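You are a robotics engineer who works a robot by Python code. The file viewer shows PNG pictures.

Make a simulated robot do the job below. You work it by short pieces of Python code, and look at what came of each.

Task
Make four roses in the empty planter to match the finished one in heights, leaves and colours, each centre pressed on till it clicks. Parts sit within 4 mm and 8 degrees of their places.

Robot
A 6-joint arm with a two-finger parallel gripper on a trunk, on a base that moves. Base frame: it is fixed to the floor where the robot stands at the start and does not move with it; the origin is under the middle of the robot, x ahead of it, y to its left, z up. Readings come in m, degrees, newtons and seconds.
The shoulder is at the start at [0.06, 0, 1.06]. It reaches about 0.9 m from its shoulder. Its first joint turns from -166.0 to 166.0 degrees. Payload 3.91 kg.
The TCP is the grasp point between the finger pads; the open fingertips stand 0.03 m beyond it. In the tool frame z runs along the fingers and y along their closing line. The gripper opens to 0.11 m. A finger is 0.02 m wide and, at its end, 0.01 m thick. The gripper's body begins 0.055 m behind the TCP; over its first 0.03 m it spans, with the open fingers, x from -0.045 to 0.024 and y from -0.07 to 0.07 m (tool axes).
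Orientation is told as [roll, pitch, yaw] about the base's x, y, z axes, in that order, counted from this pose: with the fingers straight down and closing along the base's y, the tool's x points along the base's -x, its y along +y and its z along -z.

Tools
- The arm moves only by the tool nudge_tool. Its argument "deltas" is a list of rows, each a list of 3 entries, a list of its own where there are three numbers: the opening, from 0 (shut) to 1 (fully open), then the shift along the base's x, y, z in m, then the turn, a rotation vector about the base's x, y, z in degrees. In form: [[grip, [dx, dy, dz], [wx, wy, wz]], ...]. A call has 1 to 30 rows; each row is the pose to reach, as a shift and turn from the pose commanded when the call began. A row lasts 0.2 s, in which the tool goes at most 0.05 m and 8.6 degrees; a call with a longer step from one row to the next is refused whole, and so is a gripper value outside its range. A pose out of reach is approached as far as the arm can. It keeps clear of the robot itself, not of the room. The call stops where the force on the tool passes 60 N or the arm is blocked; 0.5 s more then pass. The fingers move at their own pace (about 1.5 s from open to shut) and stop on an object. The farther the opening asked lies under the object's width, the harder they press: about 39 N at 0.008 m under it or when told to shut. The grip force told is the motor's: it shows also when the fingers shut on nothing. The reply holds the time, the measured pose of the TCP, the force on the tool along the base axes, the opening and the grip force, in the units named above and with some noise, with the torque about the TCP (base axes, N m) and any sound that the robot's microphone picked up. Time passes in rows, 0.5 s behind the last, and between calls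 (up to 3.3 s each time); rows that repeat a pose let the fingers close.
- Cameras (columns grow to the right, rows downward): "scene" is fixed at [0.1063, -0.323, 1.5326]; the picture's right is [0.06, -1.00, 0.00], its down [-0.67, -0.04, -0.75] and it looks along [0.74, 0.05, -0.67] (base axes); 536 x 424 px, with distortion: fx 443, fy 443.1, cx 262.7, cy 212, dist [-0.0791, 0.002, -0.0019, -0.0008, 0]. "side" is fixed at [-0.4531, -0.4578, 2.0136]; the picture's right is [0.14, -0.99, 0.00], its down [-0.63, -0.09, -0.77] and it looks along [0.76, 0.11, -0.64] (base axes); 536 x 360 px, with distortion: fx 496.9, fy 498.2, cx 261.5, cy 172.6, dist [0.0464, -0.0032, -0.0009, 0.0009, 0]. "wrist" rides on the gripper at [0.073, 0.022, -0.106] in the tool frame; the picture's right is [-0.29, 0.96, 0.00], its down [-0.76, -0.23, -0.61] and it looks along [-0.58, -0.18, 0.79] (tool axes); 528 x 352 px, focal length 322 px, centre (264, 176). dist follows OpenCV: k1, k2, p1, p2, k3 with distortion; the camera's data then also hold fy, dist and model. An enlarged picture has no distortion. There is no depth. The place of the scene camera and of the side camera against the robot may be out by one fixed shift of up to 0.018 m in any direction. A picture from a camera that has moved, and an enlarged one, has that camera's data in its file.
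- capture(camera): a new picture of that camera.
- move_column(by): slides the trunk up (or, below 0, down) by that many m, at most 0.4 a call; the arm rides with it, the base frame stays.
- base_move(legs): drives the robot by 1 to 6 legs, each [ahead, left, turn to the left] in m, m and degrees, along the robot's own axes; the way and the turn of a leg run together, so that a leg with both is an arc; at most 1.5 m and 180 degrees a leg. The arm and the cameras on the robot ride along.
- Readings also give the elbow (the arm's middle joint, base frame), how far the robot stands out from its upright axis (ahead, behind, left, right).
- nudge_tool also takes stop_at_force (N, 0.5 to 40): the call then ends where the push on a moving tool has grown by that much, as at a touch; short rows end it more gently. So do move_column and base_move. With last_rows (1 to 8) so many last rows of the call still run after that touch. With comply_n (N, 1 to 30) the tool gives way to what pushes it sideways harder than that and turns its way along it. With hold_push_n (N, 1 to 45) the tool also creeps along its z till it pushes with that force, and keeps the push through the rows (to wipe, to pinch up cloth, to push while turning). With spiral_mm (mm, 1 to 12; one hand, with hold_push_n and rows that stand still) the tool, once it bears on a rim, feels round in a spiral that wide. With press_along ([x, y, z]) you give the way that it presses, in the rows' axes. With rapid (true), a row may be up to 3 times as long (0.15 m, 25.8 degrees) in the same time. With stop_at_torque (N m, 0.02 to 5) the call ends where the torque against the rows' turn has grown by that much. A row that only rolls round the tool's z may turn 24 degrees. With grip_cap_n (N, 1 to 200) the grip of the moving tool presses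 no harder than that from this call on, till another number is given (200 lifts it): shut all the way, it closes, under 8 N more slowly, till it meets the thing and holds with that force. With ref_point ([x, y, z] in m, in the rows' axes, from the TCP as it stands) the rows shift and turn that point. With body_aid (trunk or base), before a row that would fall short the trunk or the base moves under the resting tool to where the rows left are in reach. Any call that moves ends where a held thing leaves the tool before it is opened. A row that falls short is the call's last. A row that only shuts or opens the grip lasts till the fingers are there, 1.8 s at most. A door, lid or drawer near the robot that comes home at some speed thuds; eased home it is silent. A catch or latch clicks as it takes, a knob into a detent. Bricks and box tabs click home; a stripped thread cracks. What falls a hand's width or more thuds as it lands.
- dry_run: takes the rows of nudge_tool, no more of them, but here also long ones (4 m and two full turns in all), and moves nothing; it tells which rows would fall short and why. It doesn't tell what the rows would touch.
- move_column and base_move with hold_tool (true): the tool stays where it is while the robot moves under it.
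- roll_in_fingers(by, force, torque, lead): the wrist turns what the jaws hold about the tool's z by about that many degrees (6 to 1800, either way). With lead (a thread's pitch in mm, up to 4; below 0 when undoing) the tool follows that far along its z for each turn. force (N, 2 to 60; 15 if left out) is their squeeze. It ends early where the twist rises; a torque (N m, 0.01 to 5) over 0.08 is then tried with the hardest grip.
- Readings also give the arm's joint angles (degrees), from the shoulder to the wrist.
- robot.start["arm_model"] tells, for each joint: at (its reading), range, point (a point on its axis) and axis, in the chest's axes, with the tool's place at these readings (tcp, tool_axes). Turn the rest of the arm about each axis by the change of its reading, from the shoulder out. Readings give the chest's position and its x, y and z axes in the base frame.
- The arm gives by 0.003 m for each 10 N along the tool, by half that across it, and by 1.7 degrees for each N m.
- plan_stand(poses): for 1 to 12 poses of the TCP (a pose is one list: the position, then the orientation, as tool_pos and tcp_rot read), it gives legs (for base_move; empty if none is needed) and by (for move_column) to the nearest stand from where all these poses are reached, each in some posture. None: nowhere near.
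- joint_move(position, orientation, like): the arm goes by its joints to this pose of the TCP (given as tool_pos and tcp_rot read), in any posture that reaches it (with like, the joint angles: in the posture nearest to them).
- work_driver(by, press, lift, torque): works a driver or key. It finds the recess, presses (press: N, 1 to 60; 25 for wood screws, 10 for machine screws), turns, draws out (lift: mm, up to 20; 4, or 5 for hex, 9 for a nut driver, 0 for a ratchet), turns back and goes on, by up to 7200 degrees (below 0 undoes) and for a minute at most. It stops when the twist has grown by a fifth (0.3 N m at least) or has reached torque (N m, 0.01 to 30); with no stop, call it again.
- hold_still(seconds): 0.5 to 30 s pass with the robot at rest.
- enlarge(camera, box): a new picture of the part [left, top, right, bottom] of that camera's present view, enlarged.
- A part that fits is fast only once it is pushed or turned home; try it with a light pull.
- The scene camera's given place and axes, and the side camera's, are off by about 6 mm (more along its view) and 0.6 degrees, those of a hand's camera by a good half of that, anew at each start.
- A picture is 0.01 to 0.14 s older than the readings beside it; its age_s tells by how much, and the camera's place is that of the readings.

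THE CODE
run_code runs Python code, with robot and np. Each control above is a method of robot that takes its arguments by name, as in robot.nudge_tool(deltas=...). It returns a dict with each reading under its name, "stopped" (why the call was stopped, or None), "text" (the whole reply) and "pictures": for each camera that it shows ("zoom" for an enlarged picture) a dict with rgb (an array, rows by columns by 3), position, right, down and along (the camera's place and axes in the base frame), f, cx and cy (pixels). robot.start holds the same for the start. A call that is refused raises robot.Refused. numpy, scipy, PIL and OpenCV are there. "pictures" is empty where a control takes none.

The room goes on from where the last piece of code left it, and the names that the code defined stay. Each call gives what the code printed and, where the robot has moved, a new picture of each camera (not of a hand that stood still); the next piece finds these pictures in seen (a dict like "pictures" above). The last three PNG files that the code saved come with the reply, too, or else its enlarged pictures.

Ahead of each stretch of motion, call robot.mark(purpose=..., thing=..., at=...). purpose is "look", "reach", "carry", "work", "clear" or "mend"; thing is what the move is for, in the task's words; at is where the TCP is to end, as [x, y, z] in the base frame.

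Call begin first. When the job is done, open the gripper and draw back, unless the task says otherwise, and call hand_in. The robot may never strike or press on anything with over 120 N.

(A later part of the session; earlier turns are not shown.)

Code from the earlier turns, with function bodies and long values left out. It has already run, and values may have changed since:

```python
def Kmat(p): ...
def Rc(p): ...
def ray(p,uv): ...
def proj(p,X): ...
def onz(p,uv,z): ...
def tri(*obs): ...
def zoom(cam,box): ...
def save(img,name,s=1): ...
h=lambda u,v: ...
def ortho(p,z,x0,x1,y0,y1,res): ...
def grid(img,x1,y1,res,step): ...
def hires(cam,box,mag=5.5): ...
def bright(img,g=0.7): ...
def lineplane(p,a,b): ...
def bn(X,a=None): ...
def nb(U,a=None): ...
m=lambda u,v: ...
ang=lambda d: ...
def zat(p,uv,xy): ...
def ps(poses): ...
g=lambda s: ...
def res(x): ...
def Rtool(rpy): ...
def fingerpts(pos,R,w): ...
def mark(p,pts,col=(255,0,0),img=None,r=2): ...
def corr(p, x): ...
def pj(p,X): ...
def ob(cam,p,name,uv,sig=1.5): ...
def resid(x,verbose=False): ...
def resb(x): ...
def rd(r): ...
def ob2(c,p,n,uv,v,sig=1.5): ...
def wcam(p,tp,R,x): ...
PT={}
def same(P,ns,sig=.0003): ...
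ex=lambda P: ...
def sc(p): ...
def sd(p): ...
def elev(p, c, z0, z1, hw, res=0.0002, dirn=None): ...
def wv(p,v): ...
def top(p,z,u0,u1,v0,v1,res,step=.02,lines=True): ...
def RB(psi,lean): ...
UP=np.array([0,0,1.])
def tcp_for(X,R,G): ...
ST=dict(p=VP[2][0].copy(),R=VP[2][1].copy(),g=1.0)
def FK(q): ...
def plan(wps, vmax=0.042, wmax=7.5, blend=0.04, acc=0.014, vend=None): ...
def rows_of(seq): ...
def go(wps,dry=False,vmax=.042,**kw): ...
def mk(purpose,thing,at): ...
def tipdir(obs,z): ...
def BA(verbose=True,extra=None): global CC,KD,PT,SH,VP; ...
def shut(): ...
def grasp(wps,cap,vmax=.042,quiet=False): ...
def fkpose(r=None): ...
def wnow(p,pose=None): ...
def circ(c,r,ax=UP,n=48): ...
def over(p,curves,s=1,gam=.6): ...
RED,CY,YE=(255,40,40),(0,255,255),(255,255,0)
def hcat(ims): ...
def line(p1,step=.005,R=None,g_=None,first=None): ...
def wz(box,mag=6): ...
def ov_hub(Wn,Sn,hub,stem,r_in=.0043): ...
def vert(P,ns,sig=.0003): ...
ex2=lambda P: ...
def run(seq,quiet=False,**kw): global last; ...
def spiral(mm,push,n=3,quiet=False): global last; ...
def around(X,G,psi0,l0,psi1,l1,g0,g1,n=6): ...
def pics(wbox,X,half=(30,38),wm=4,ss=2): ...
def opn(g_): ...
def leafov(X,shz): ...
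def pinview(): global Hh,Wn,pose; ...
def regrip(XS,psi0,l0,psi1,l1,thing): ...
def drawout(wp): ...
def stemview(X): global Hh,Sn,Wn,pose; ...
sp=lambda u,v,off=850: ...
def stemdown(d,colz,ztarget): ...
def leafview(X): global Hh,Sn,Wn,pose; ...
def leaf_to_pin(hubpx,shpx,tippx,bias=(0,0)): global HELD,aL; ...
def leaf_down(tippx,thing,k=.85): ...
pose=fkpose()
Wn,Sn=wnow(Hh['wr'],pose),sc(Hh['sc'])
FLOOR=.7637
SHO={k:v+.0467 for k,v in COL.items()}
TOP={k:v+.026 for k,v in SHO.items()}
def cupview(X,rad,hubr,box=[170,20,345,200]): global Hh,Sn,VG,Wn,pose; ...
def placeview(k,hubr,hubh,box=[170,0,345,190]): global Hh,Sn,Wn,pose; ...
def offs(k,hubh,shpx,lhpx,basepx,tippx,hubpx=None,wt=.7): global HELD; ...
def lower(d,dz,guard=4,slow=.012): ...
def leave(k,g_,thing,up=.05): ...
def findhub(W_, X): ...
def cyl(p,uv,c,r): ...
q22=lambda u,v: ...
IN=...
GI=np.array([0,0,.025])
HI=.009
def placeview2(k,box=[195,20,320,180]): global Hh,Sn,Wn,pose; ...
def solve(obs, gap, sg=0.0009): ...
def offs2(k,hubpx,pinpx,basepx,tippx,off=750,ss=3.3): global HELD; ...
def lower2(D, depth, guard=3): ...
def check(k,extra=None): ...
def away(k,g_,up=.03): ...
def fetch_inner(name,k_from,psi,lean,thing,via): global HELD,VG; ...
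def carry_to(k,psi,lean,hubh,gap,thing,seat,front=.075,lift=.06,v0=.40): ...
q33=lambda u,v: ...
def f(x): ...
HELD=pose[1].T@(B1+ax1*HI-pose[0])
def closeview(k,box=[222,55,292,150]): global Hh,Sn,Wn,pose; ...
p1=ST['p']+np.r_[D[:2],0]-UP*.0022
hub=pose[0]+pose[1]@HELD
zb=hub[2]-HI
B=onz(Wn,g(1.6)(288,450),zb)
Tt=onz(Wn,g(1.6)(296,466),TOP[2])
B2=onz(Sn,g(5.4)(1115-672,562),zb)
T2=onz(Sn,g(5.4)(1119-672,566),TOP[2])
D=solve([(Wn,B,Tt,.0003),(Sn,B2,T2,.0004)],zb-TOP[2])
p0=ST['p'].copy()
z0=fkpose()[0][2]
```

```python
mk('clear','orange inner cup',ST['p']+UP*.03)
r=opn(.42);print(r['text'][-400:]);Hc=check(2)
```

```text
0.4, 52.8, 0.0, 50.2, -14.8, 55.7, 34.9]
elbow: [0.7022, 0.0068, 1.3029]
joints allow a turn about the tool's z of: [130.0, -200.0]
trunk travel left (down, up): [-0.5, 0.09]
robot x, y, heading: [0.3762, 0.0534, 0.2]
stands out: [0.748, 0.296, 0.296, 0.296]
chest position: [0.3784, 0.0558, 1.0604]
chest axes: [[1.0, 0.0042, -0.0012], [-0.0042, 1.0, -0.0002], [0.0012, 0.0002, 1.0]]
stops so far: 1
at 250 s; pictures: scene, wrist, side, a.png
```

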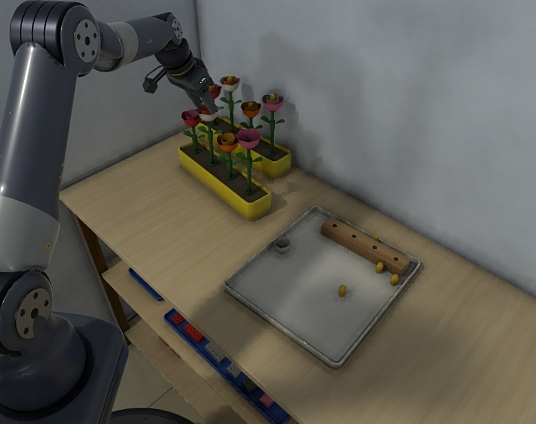

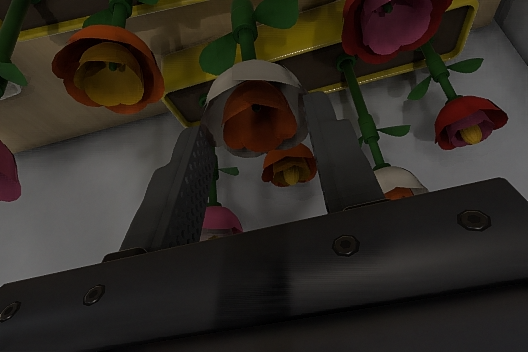

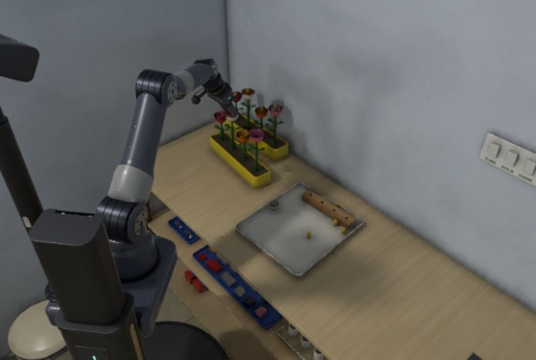

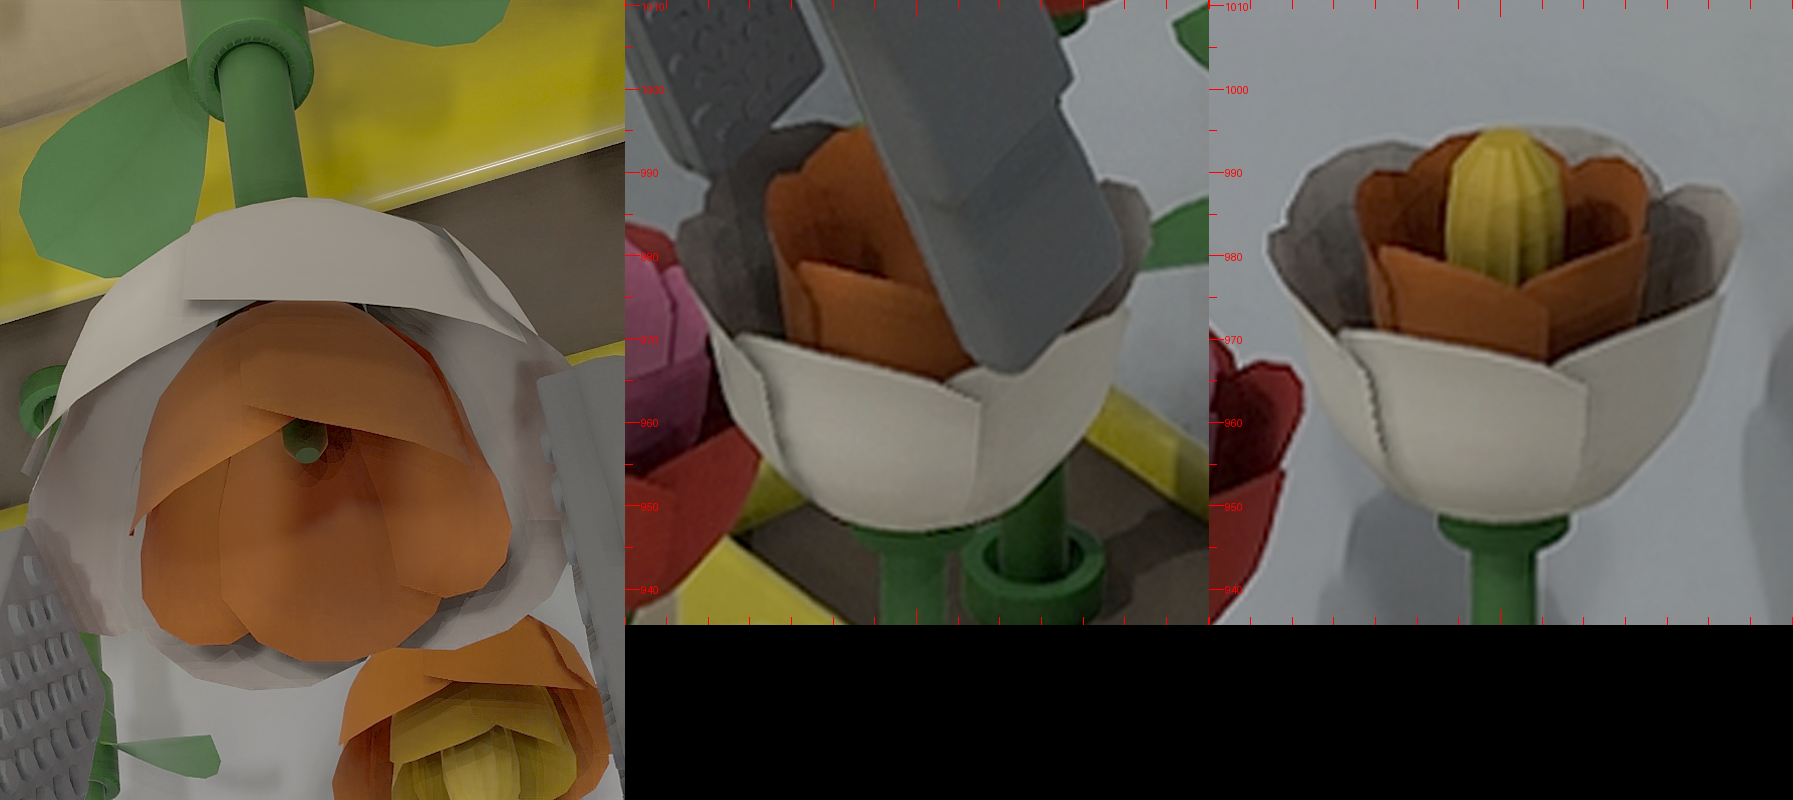

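```python
TS=hires('scene',[262,198,430,305],mag=6);TD=hires('side',[262,178,372,248],mag=6)
cv=[(PT[k],CY) for k in PT]+[(IN['white'],RED)]
print({k:bn(PT[k]) for k in PT},bn(IN['white']))
save(over(sc(TS),cv,1.6,.6),'a.png');save(over(sd(TD),cv,2.2,.6),'b.png')
```

```text
{'F:tile': array([0.2673, 0.9026, 0.    ]), 'Imag': array([0.7012, 0.1801, 0.7724]), 'Oorange': array([0.718 , 0.2693, 0.774 ]), 'Opink': array([0.9017, 0.1621, 0.774 ]), 'Ored': array([0.8646, 0.2481, 0.7741]), 'Owhite': array([0.7644, 0.1084, 0.7739]), 'T:b1': array([ 0.0369, -0.0073, -0.2191]), 'T:b2': array([ 0.0352, -0.0203, -0.2091]), 'T:b3': array([ 0.0359, -0.0148, -0.1926]), 'T:b4': array([ 0.0388,  0.002 , -0.1932]), 'T:disc': array([ 0.0368, -0.0067, -0.2048]), 'T:s+in': array([ 0.0011,  0.0344, -0.0641]), 'T:s+out': array([-0.0124,  0.0501, -0.0643]), 'T:s-in': array([ 0.0342, -0.0036, -0.0641]), 'T:s-out': array([ 0.0479, -0.0193, -0.0643]), 'blkF': array([0.9822, 0.2845, 0.7918]), 'blkN': array([0.9428, 0.2824, 0.7918]), 'c4': array([1.001 , 0.1658, 0.7922]), 'col1': array([0.9639, 0.2587, 0.8323]), 'col2': array([0.9674, 0.2039, 0.8323]), 'dg1': array([0.6506, 0.2364, 0.4607]), 'dg2': array([0.6514, 0.2539, 0.458 ]), 'dg3': array([0.67  , 0.2405, 0.454 ]), 'dg4': array([0.6709, 0.2581, 0.4521]), 'g1': array([0.6516, 0.3123, 0.4588]), 'g2': array([0.6667, 0.3138, 0.4606]), 'hole1': array([0.9637, 0.2585, 0.7919]), 'hole2': array([0.9674, 0.2038, 0.7919]), 'hole3': array([0.9705, 0.1488, 0.7919]), 'hole4': array([0.9736, 0.0937, 0.7918]), 'leafA': array([0.6988, 0.1165, 0.7798]), 'leafB': array([0.788 , 0.192 , 0.7797]), 'leafC': array([0.8784, 0.0987, 0.7798]), 'leafD': array([0.9568, 0.3104, 0.7798]), 'pk1': array([0.6562, 0.1803, 0.4564]), 'pk2': array([0.6722, 0.1814, 0.4561]), 'r1':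 array([0.6418, 0.5229, 0.4603]), 'r2': array([0.6124, 0.4883, 0.5288]), 'r3': array([0.6659, 0.5383, 0.439 ]), 'r4': array([0.6602, 0.5447, 0.4534]), 'sh2': array([0.9673, 0.2038, 0.879 ]), 'skirt': array([0.267 , 0.9092, 0.071 ]), 'sock1': array([0.9123, 0.7139, 0.8185]), 'sock2': array([0.9053, 0.6342, 0.8185]), 'sock3': array([0.898 , 0.5545, 0.8185]), 'sock4': array([0.8909, 0.4747, 0.8185]), 'tip1': array([0.9641, 0.2588, 0.9033]), 'tip2': array([0.9674, 0.2038, 0.9033]), 'tip3': array([0.9712, 0.1489, 0.9532]), 'tip4': array([0.9745, 0.0939, 0.9532]), 'top2': array([0.9673, 0.2039, 0.9051])} [0.8347 0.3114 0.7717]
at 250 s; pictures: a.png, b.png
```

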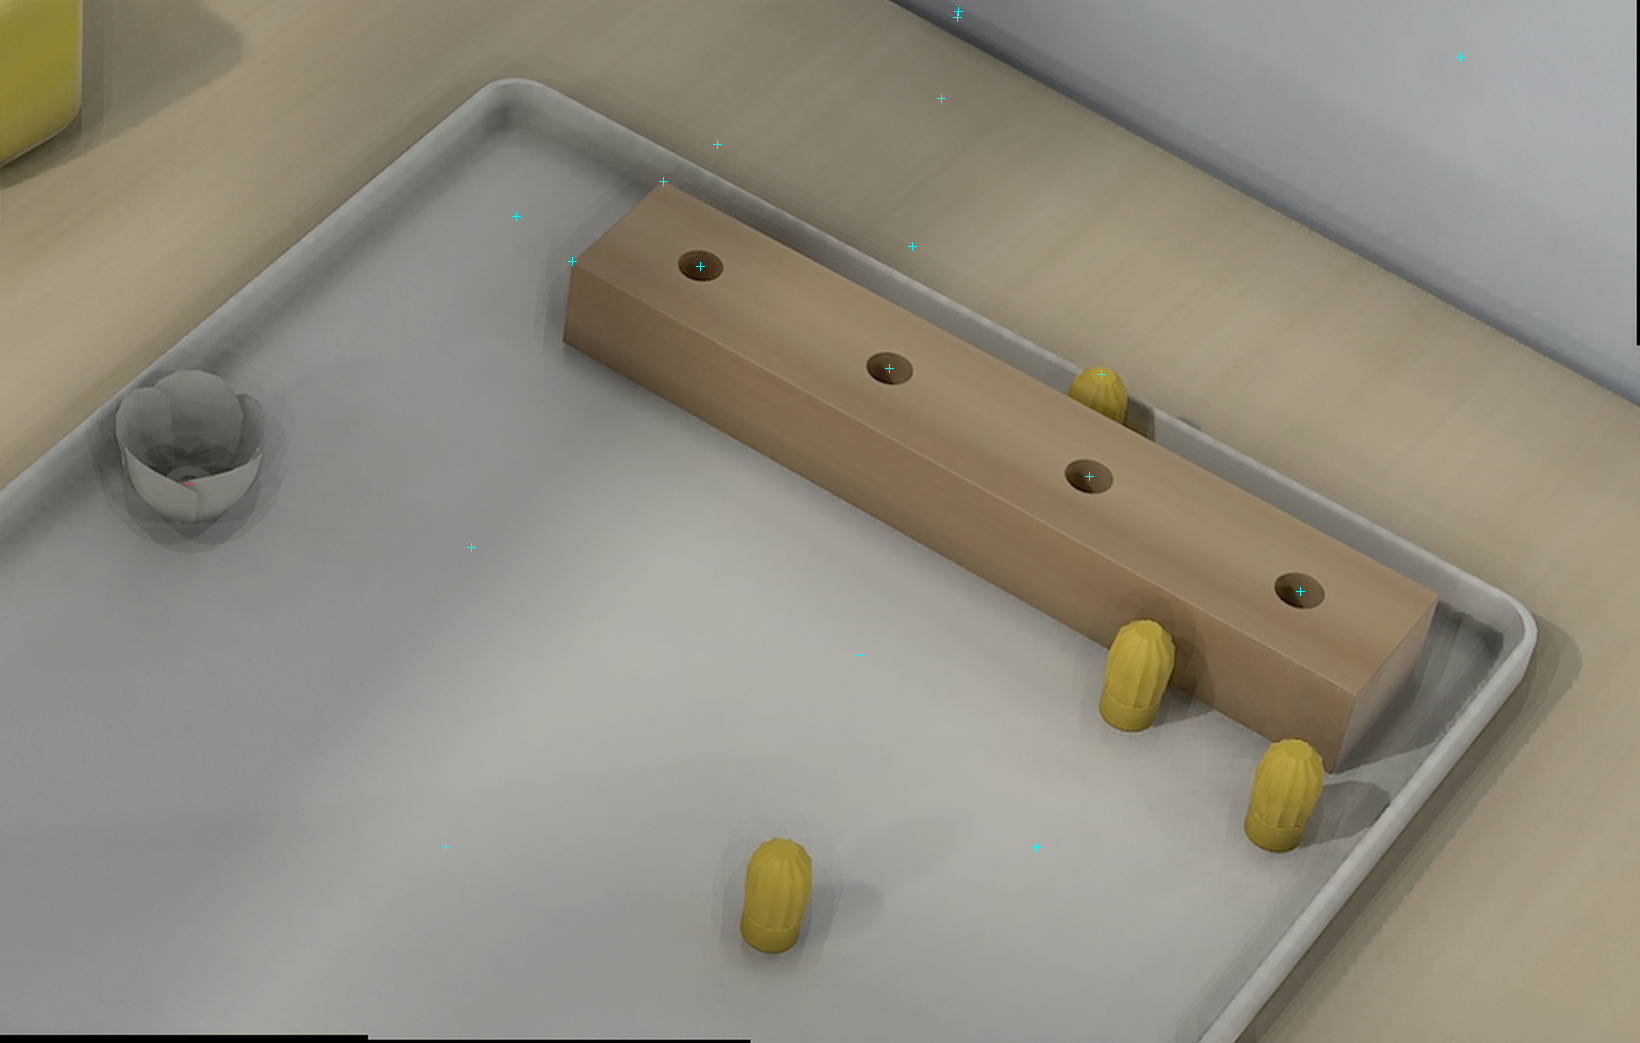

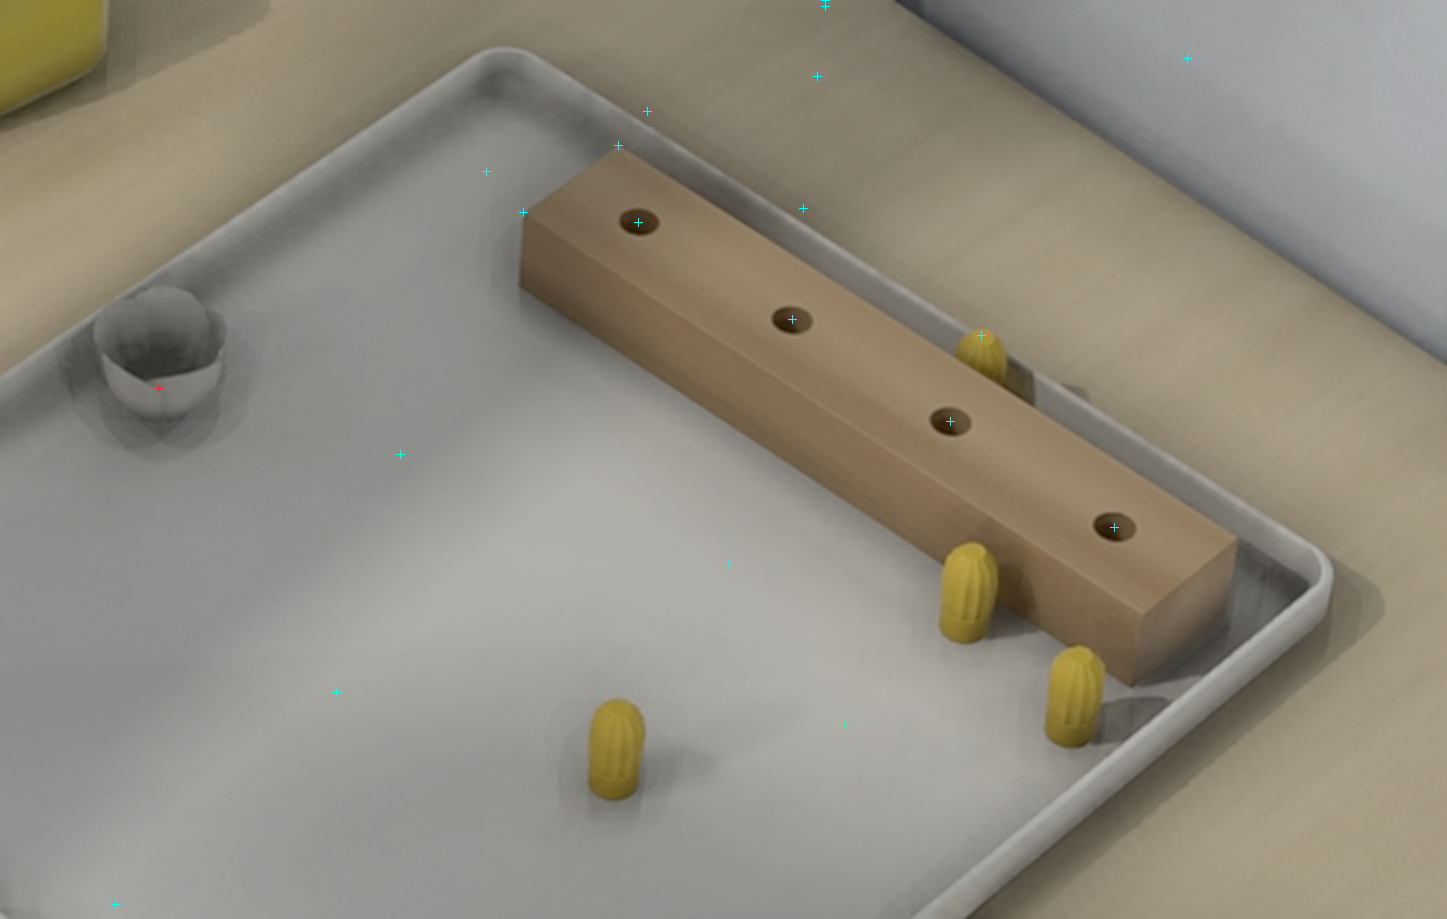

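```python
CT={}
for n_,a,b in [('c1',(781,846),(618,705)),('c2',(1147,627),(973,549)),('c3',(1297,747),(1080,652)),('c4',(1101,375),(981,336))]:
    Xa=onz(sc(TS),g(1.6)(*a),.7922);Xb=onz(sd(TD),g(2.2)(*b),.7922);print(n_,bn(Xa),bn(Xb));CT[n_]=Xa
ims=[elev(sc(TS),CT[k][:2],FLOOR-.008,FLOOR+.036,.014,res=.00006) for k in CT]
save(hcat(ims),'a.png')
cv=[]
for k in CT:
    X=CT[k];cv+=[(circ(np.r_[X[:2],FLOOR],.006),RED),(circ(X,.003),CY)]
save(over(sc(TS),cv,1.9,.6),'b.png')
```

```text
c1 [0.8304 0.1342 0.7922] [0.8305 0.1337 0.7922]
c2 [0.9395 0.1127 0.7922] [0.9396 0.1124 0.7922]
c3 [0.9326 0.0693 0.7922] [0.9329 0.0693 0.7922]
c4 [1.0007 0.1657 0.7922] [1.001  0.1658 0.7922]
at 250 s; pictures: a.png, b.png
```

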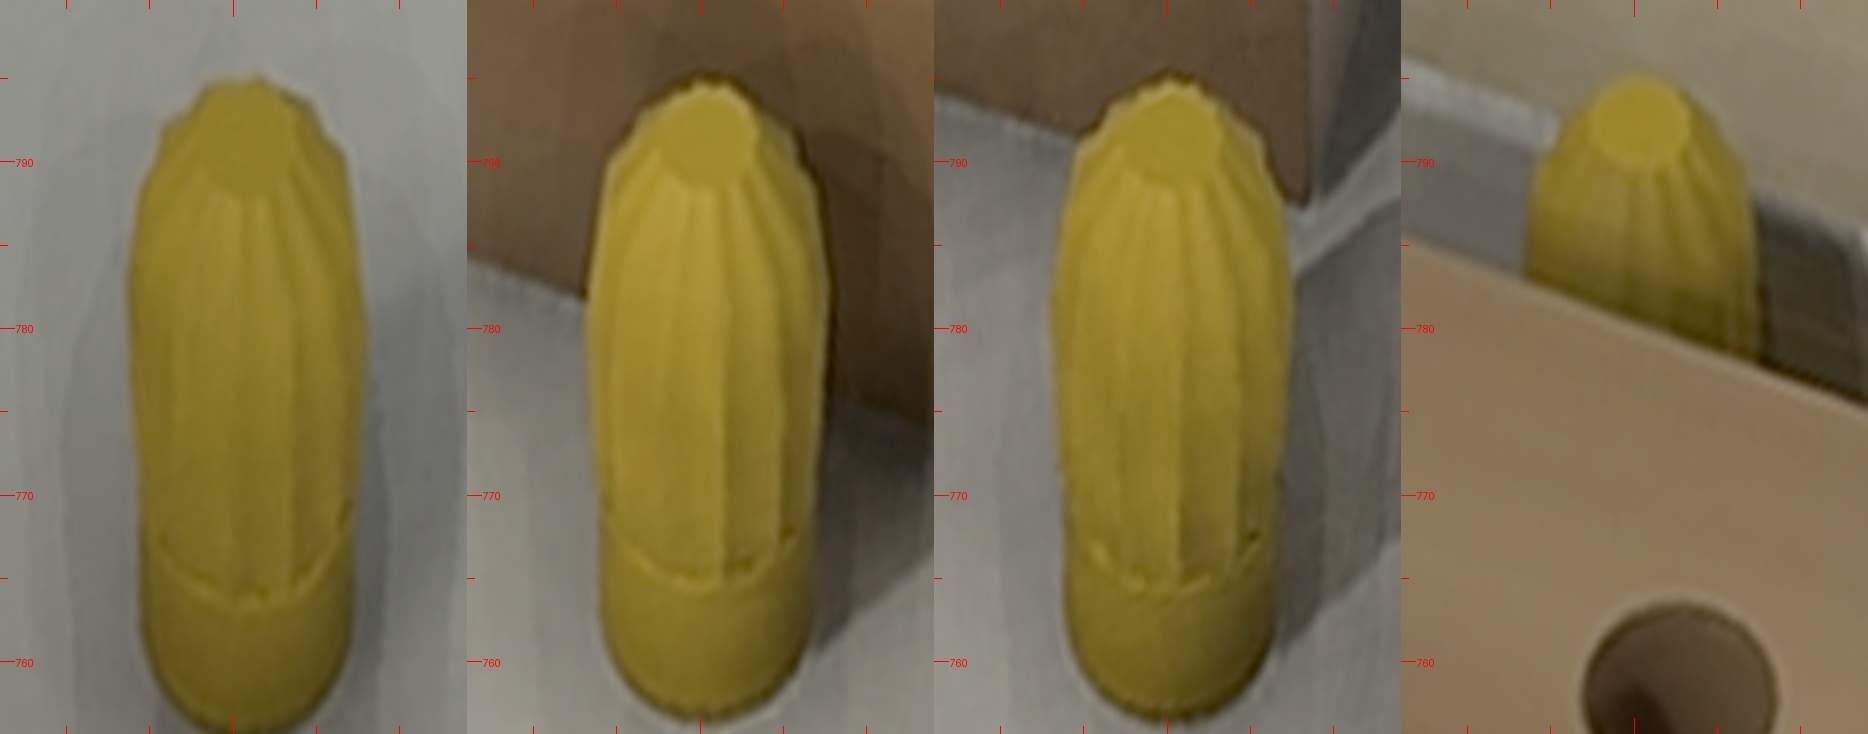

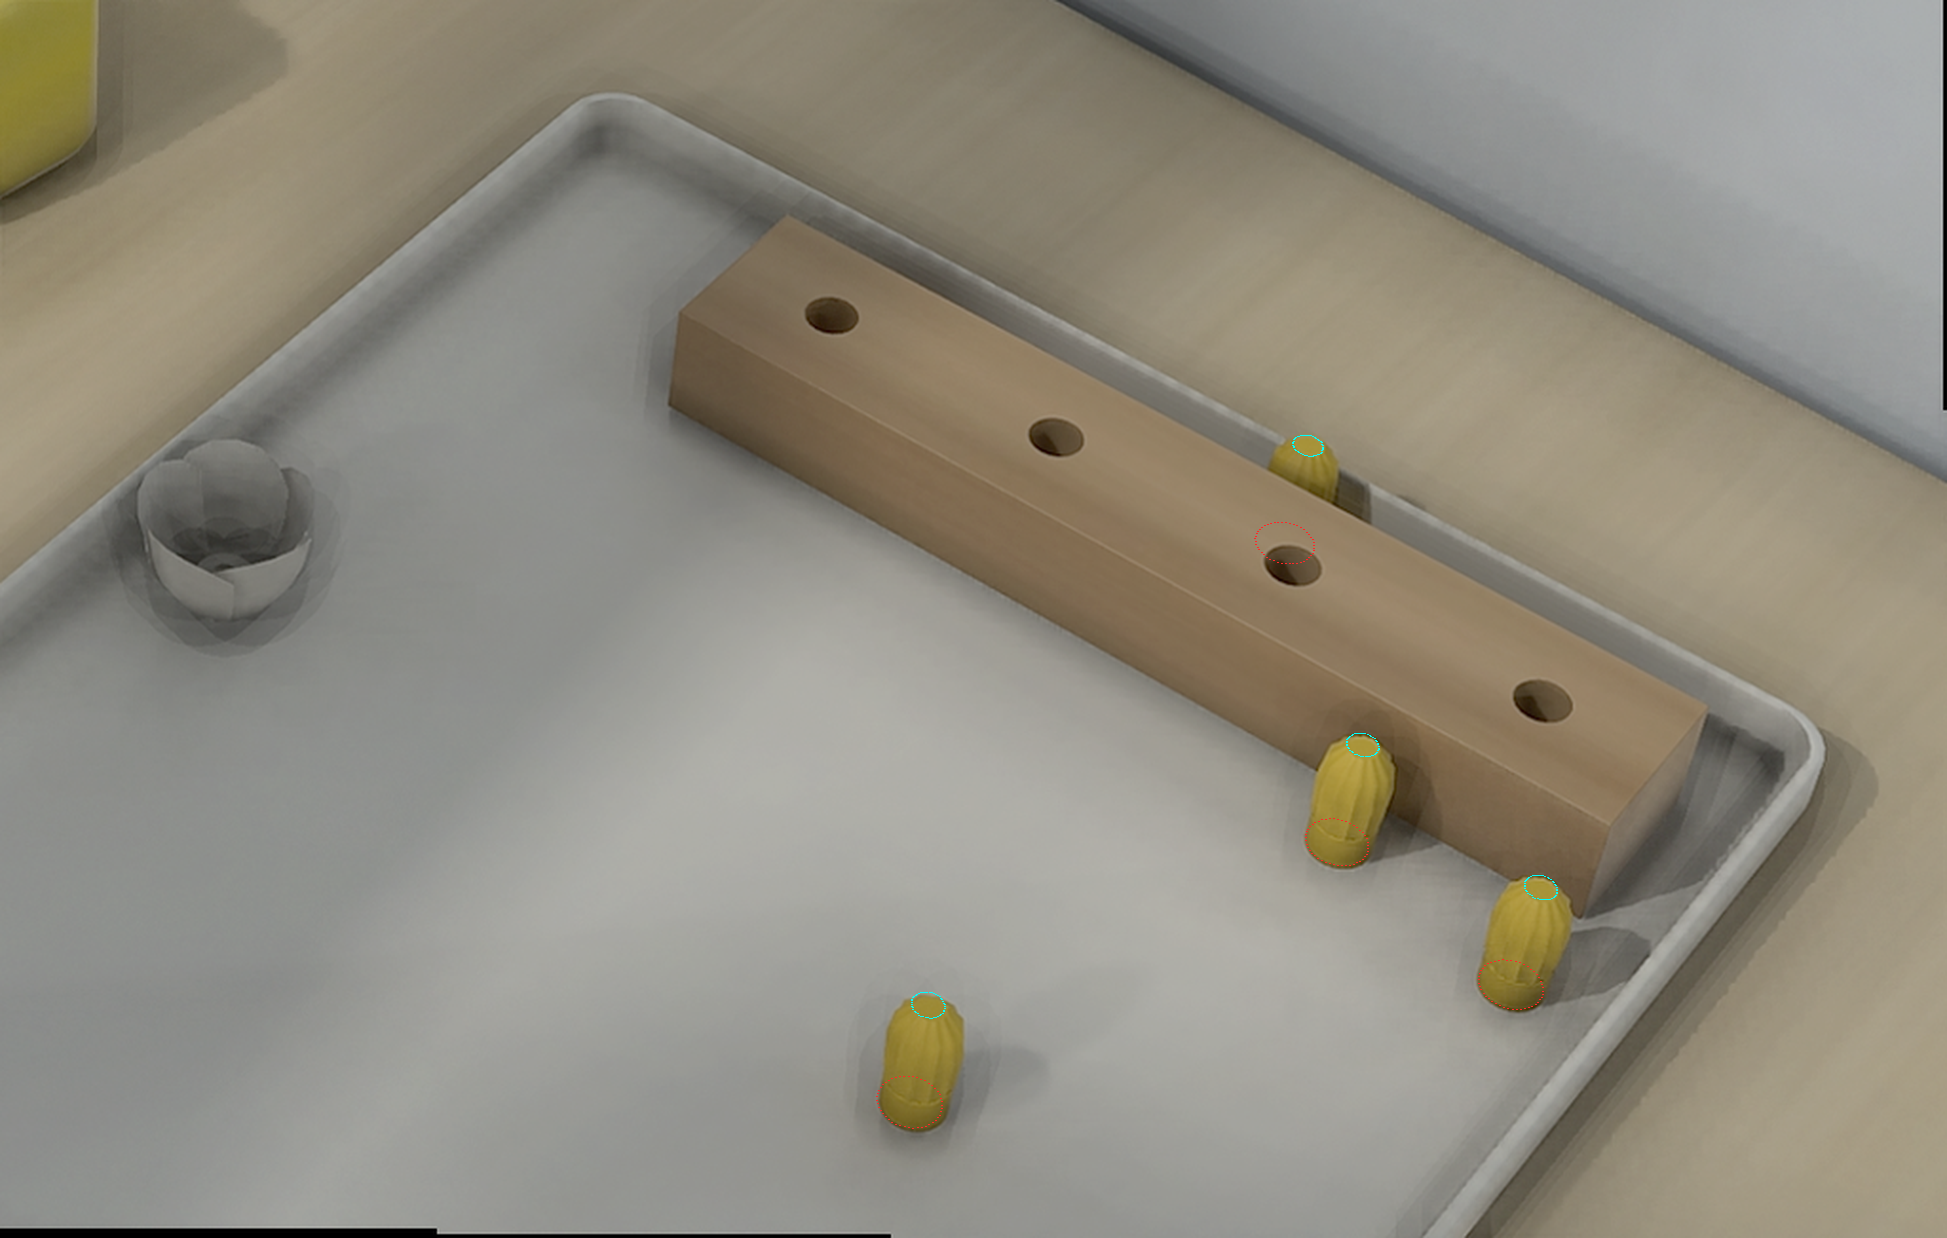

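```python
XO=IN['white'];Rg=RB(3,8);pg=tcp_for(np.r_[XO[:2],FLOOR+.0245],Rg,GI)
via=[(nb([.79,.42,1.02]),RB(3,12),.44,.07)]
print(bn(ST['p']),bn(pg))
wps=away(2,.42)+via+[(pg+UP*.055,Rg,.44,.035),(pg,Rg,.44)]
seq=plan(wps);print(np.round([bn(s[0]) for s in seq],3))
go(wps,dry=True)
```

```text
[0.8898 0.6335 1.0141] [0.8312 0.3112 0.813 ]
[[0.89  0.634 1.022]
 [0.885 0.634 1.043]
 [0.851 0.634 1.051]
 [0.811 0.632 1.059]
 [0.786 0.605 1.058]
 [0.786 0.565 1.05 ]
 [0.787 0.525 1.042]
 [0.788 0.485 1.033]
 [0.791 0.447 1.021]
 [0.796 0.413 0.999]
 [0.803 0.385 0.971]
 [0.812 0.362 0.939]
 [0.821 0.339 0.907]
 [0.828 0.32  0.876]
 [0.831 0.312 0.849]
 [0.831 0.311 0.829]
 [0.831 0.311 0.817]
 [0.831 0.311 0.813]]
18 every row is in reach
at 250 s; pictures: scene, wrist, side
```

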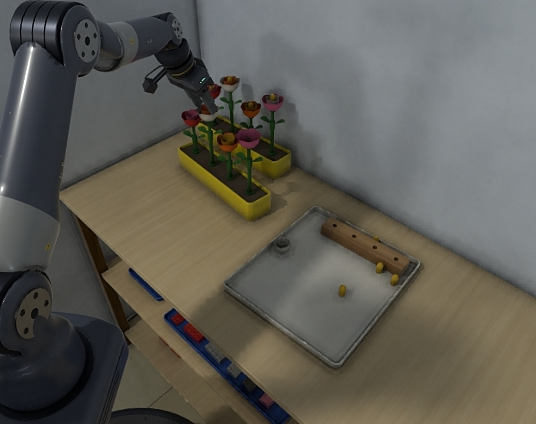

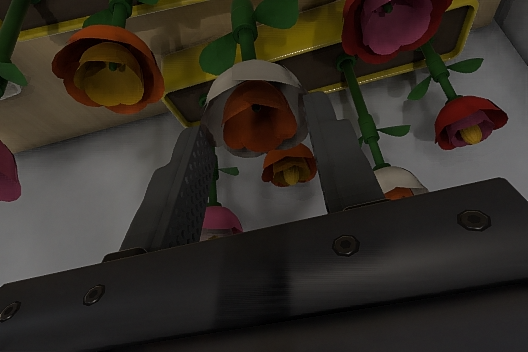

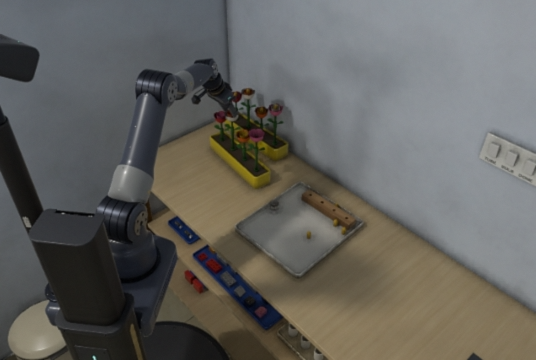

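```python
fetch_inner('white',2,3,10,'white inner cup',via)
cupview(np.r_[IN['white'][:2],FLOOR+HI],.018,.006)
```

```text
t 255.1 fk [0.83   0.3117 0.8125] fk-cmd [-0.4  0.5 -0.3] read-cmd [-1.1  2.  -0.4] rot [-0.1  0.1 -0.1] F [-0.4, 0.5, 1.2] w 0.0345 gf 10.5 q [43.2, 57.8, 0.0, 78.8, 1.3, 33.5, -6.1] trunk [-0.5, 0.09]
['mean force: [0.16, -0.04, -0.04]']
at 255 s; pictures: scene, wrist, side, a.png
```

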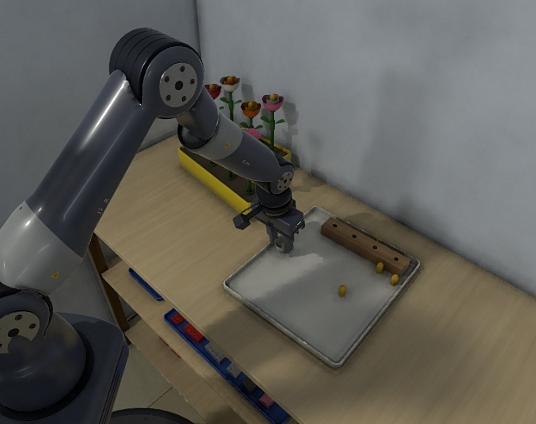

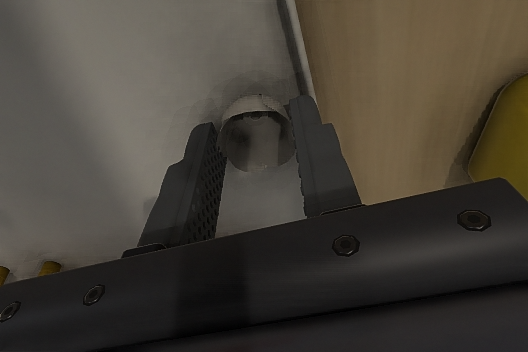

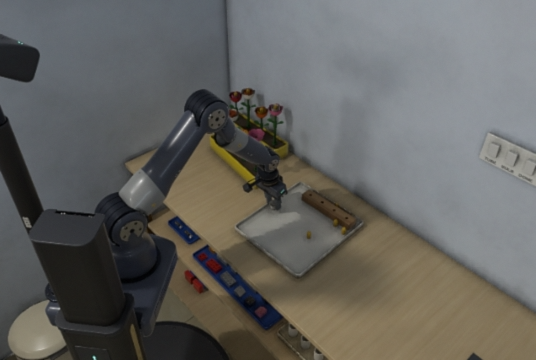

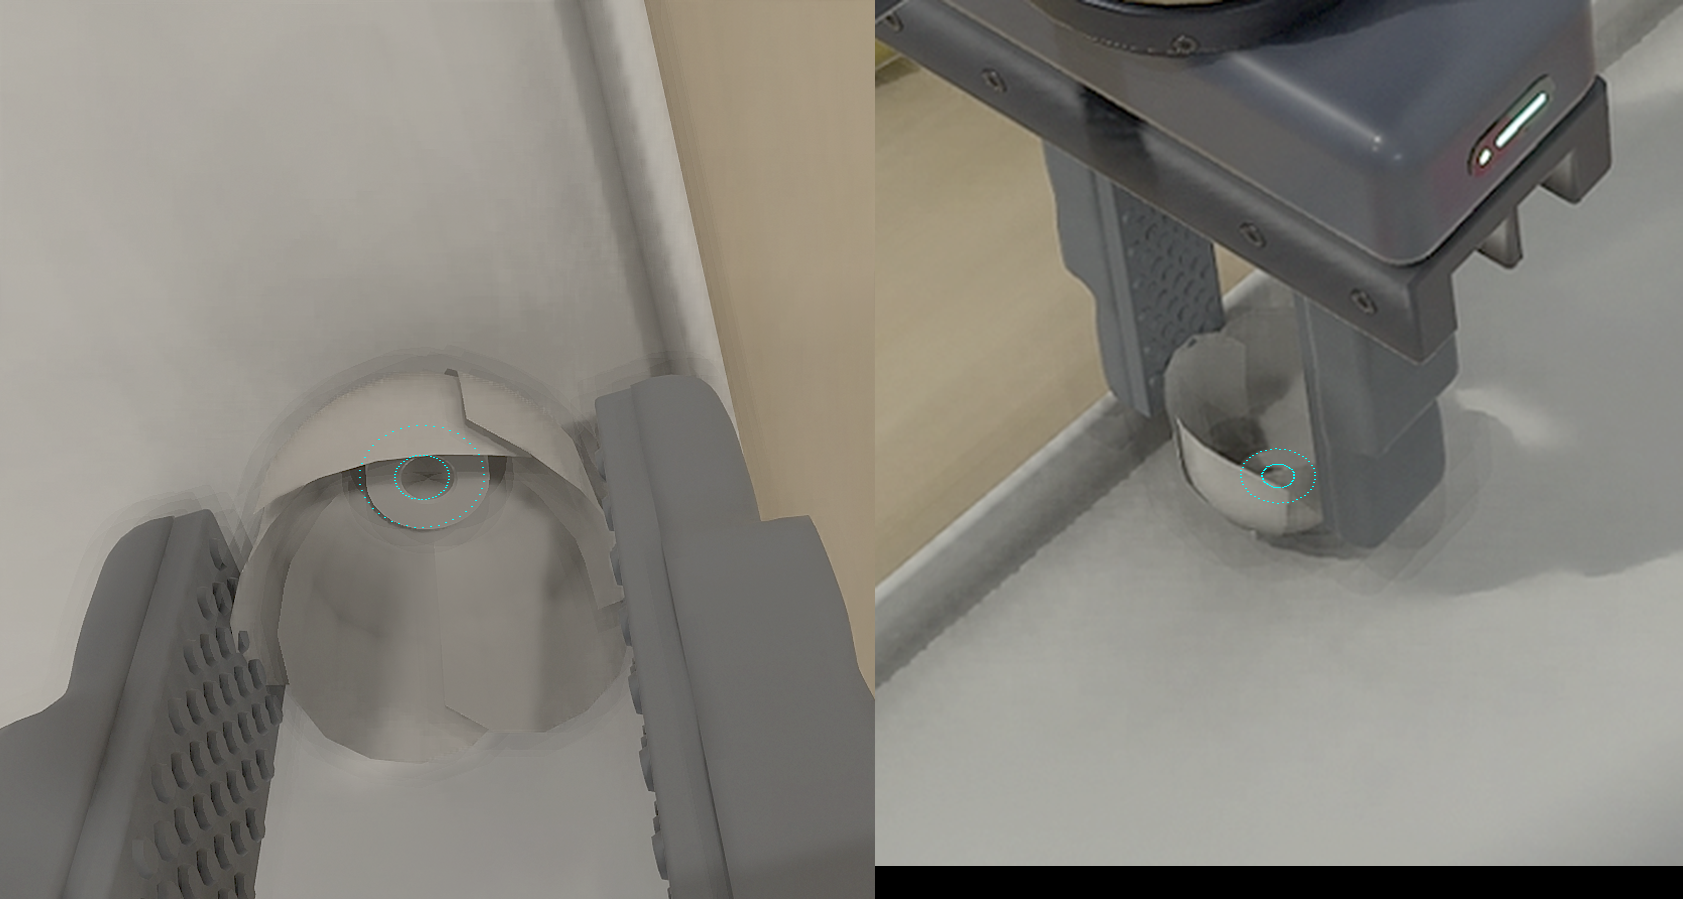

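```python
hub=onz(Wn,(428,479),FLOOR+HI);HELD=pose[1].T@(hub-pose[0]);print(HELD)
carry_to(4,-3,10,HI,.006,'white inner cup',SHO[4]+.017,lift=.07)
placeview2(4)
```

```text
[0.0019 0.0001 0.04  ]
t 258.0 fk [0.8865 0.4734 1.0294] fk-cmd [ 0.5 -0.1 -0. ] read-cmd [-0.6  2.7 -1.4] rot [-0.4  0.3  0.1] F [-0.4, -0.6, 0.3] w 0.0345 gf 9.7 q [26.2, 48.3, 0.0, 52.6, -3.7, 69.7, 18.7] trunk [-0.5, 0.09]
hub [0.8916 0.4729 0.9897] gap 0.006987287124770147
at 258 s; pictures: scene, wrist, side, a.png
```

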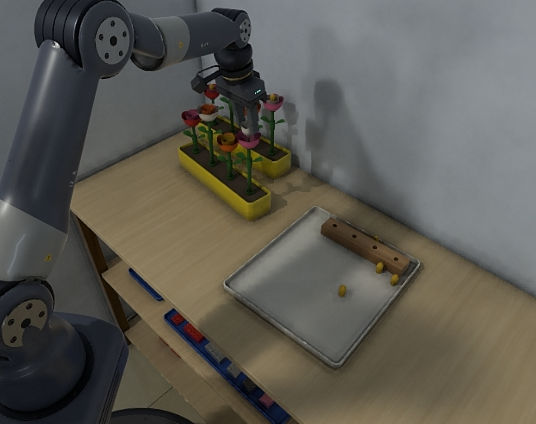

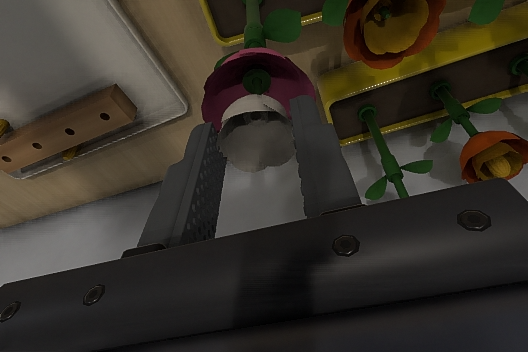

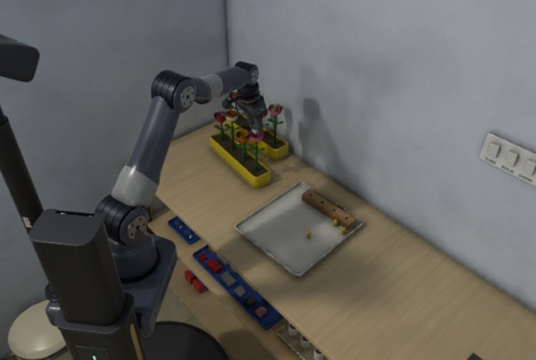

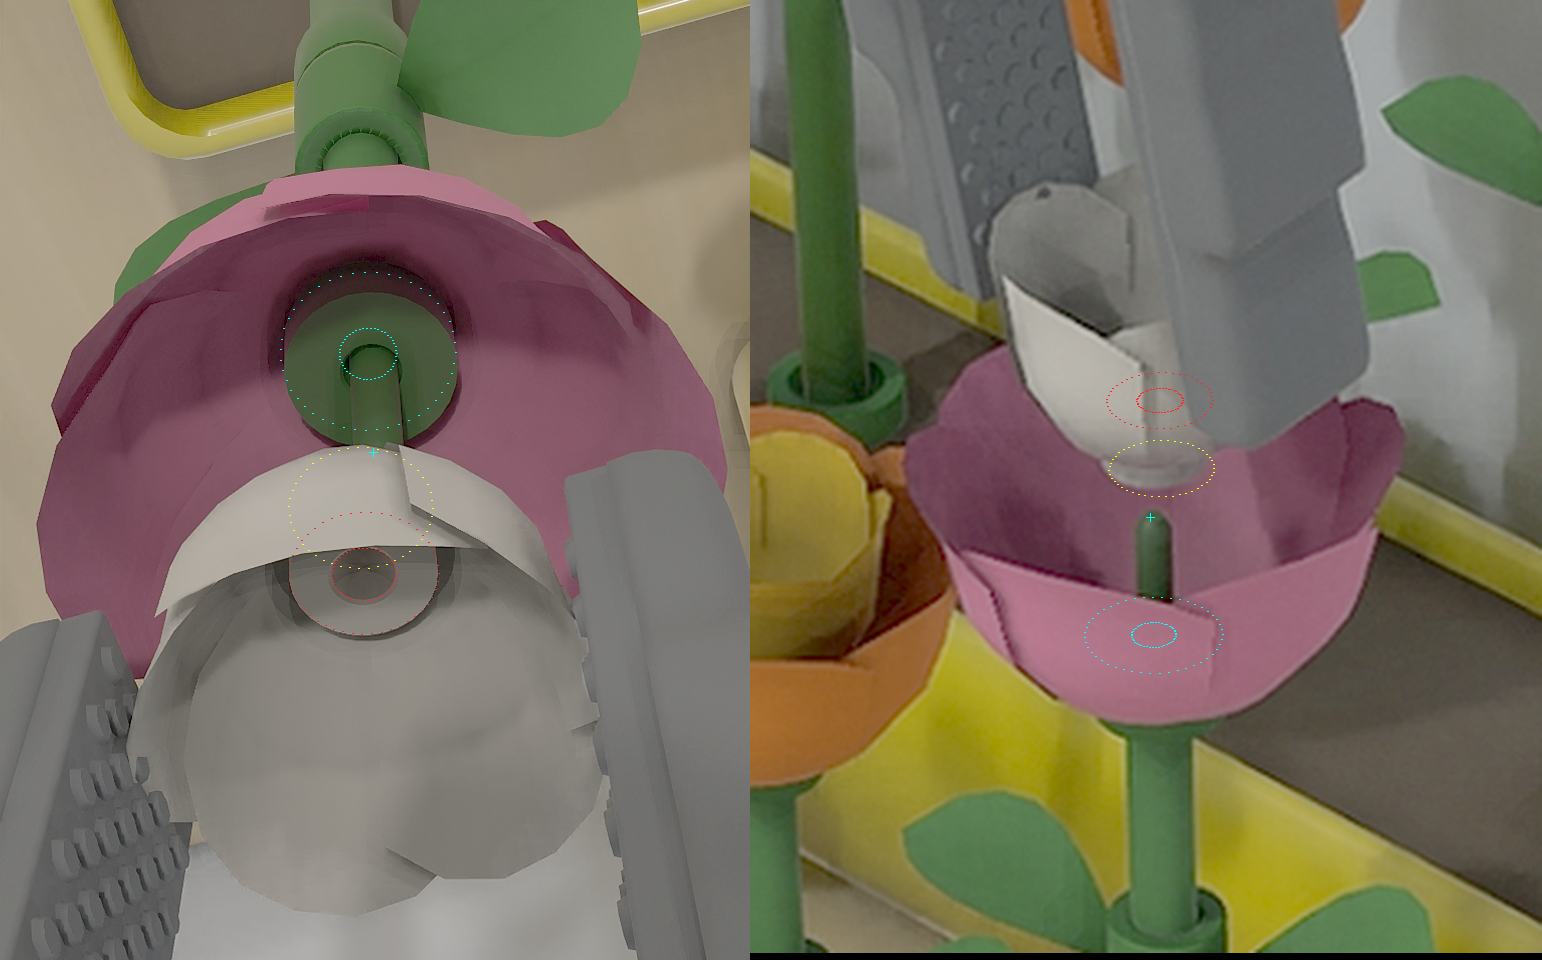

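```python
D=offs2(4,(364,575),(374,369),(1155,461),(1153,516))
```

```text
wrist [ 1.1238  1.5633 -6.9873]
scene [-0.6936 -0.1485 -6.9873]
tip-base [ 1.3112  1.4315 -7.8832] sd [0.3591 0.2955 0.437 ] res [-0.9955  0.2268 -1.0692  0.9358  1.4665]
at 258 s; pictures: none, as the robot has not moved
```

```python
p0=ST['p'].copy();d=nb([.0009,.0013,0])
r=run([(p0+d*.7-UP*.0015,ST['R'],0),(p0+d-UP*.0035,ST['R'],0),(p0+d-UP*.0053,ST['R'],0)],stop_at_force=3)
placeview2(4)
```

```text
t 259.1 fk [0.8882 0.4739 1.0234] fk-cmd [ 1.3 -0.9 -0.8] read-cmd [ 1.3  0.9 -1.6] rot [-0.3  0.3 -0. ] F [-0.4, 0.1, -0.2] w 0.0344 gf 10.6 q [26.2, 48.9, 0.0, 52.6, -3.7, 69.1, 18.8] trunk [-0.5, 0.09]
hub [0.8933 0.4734 0.9836] gap 0.0009437398910931982
at 259 s; pictures: scene, wrist, side, a.png
```

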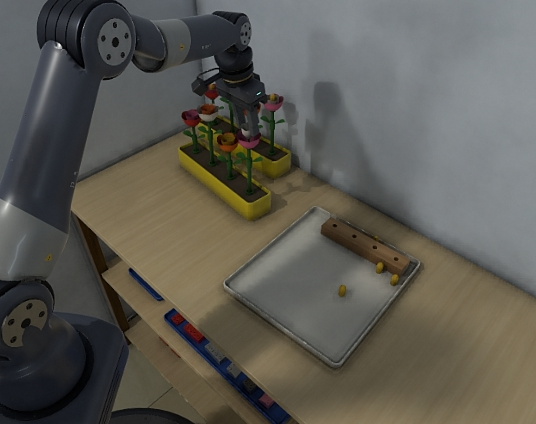

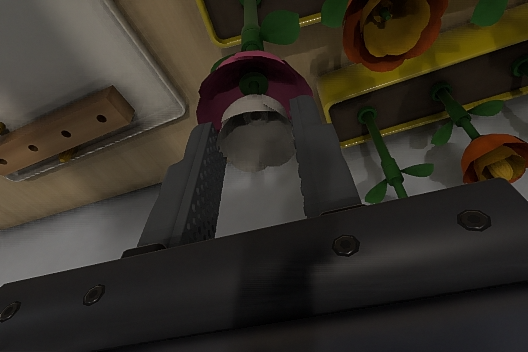

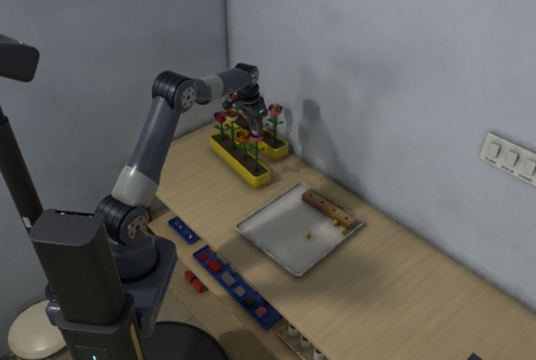

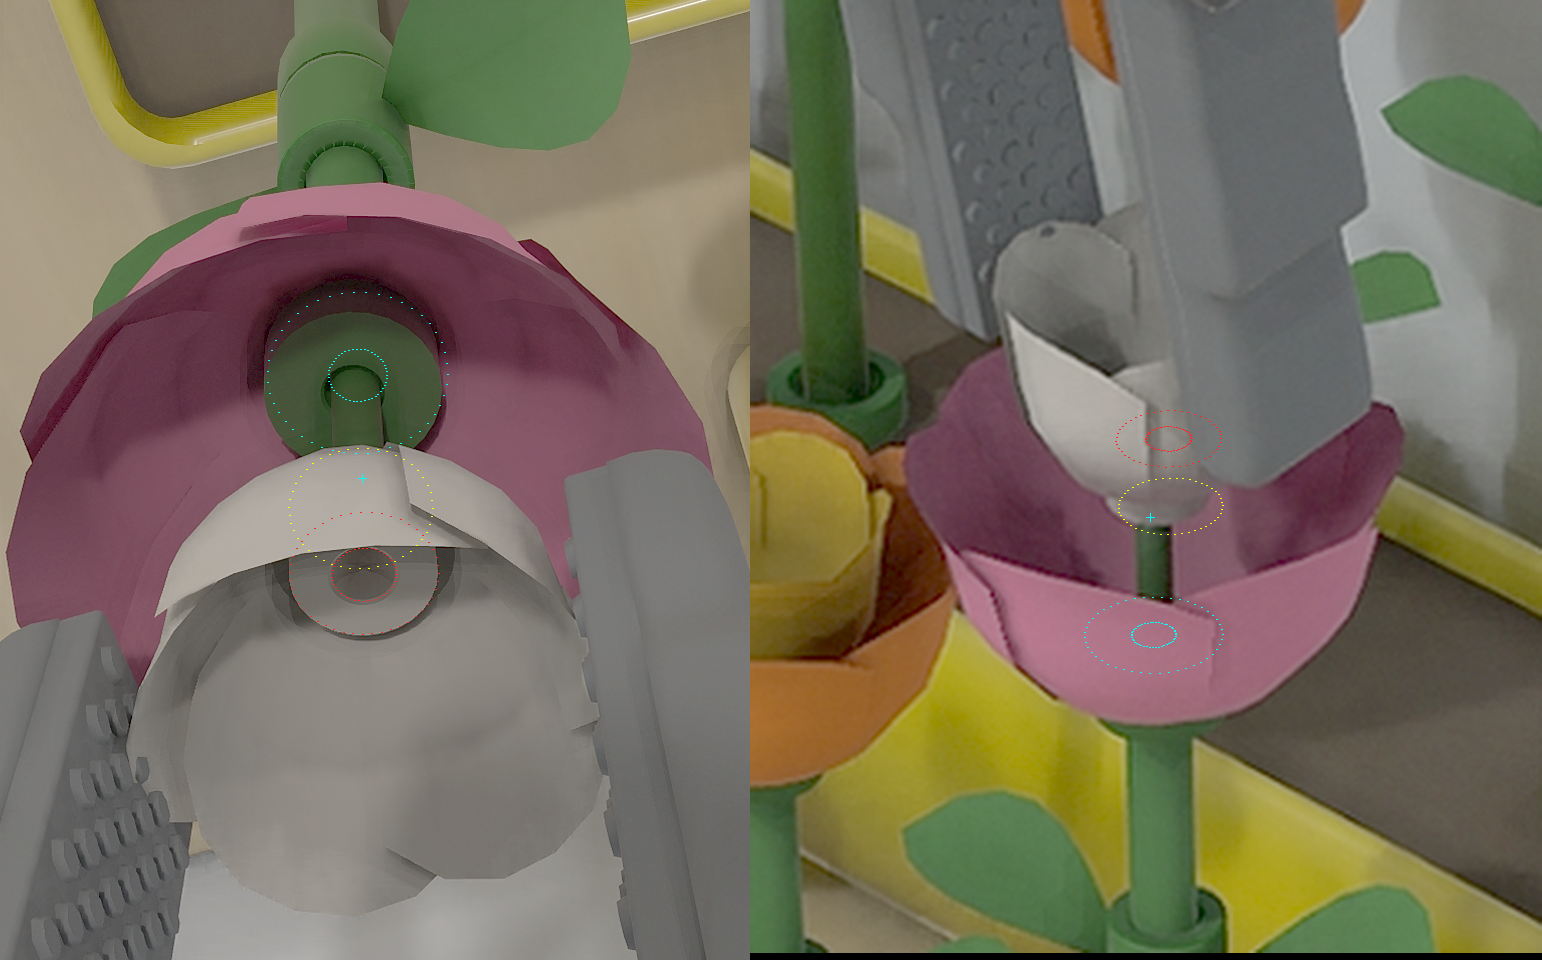

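```python
D=offs2(4,(364,575),(355,391),(1158,500),(1153,516))
```

```text
wrist [-0.8706  0.2948 -0.9437]
scene [-1.7483 -0.9409 -0.9437]
tip-base [-0.5801  0.1423 -1.6101] sd [0.3577 0.297  0.4353] res [-0.7405  0.1762 -0.3659  0.266   0.7158]
at 259 s; pictures: none, as the robot has not moved
```

```python
D2=D.copy();D2[:2]=nb([-.0002,0,0])[:2]
r=lower2(D2,.0078);placeview2(4)
```

```text
t 261.2 fk [0.8866 0.4747 1.0152] fk-cmd [-0.1 -0.1  0.4] read-cmd [-0.8  1.3  0.5] rot [-0.3  0.2  0.1] F [0.0, -1.1, 0.1] w 0.0344 gf 9.9 q [26.1, 49.1, 0.0, 53.7, -3.7, 67.8, 18.9] trunk [-0.5, 0.09]
base below tip 0.006592926700399839
hub [0.8917 0.4742 0.9754] gap -0.007260078482237975
at 261 s; pictures: scene, wrist, side, a.png
```

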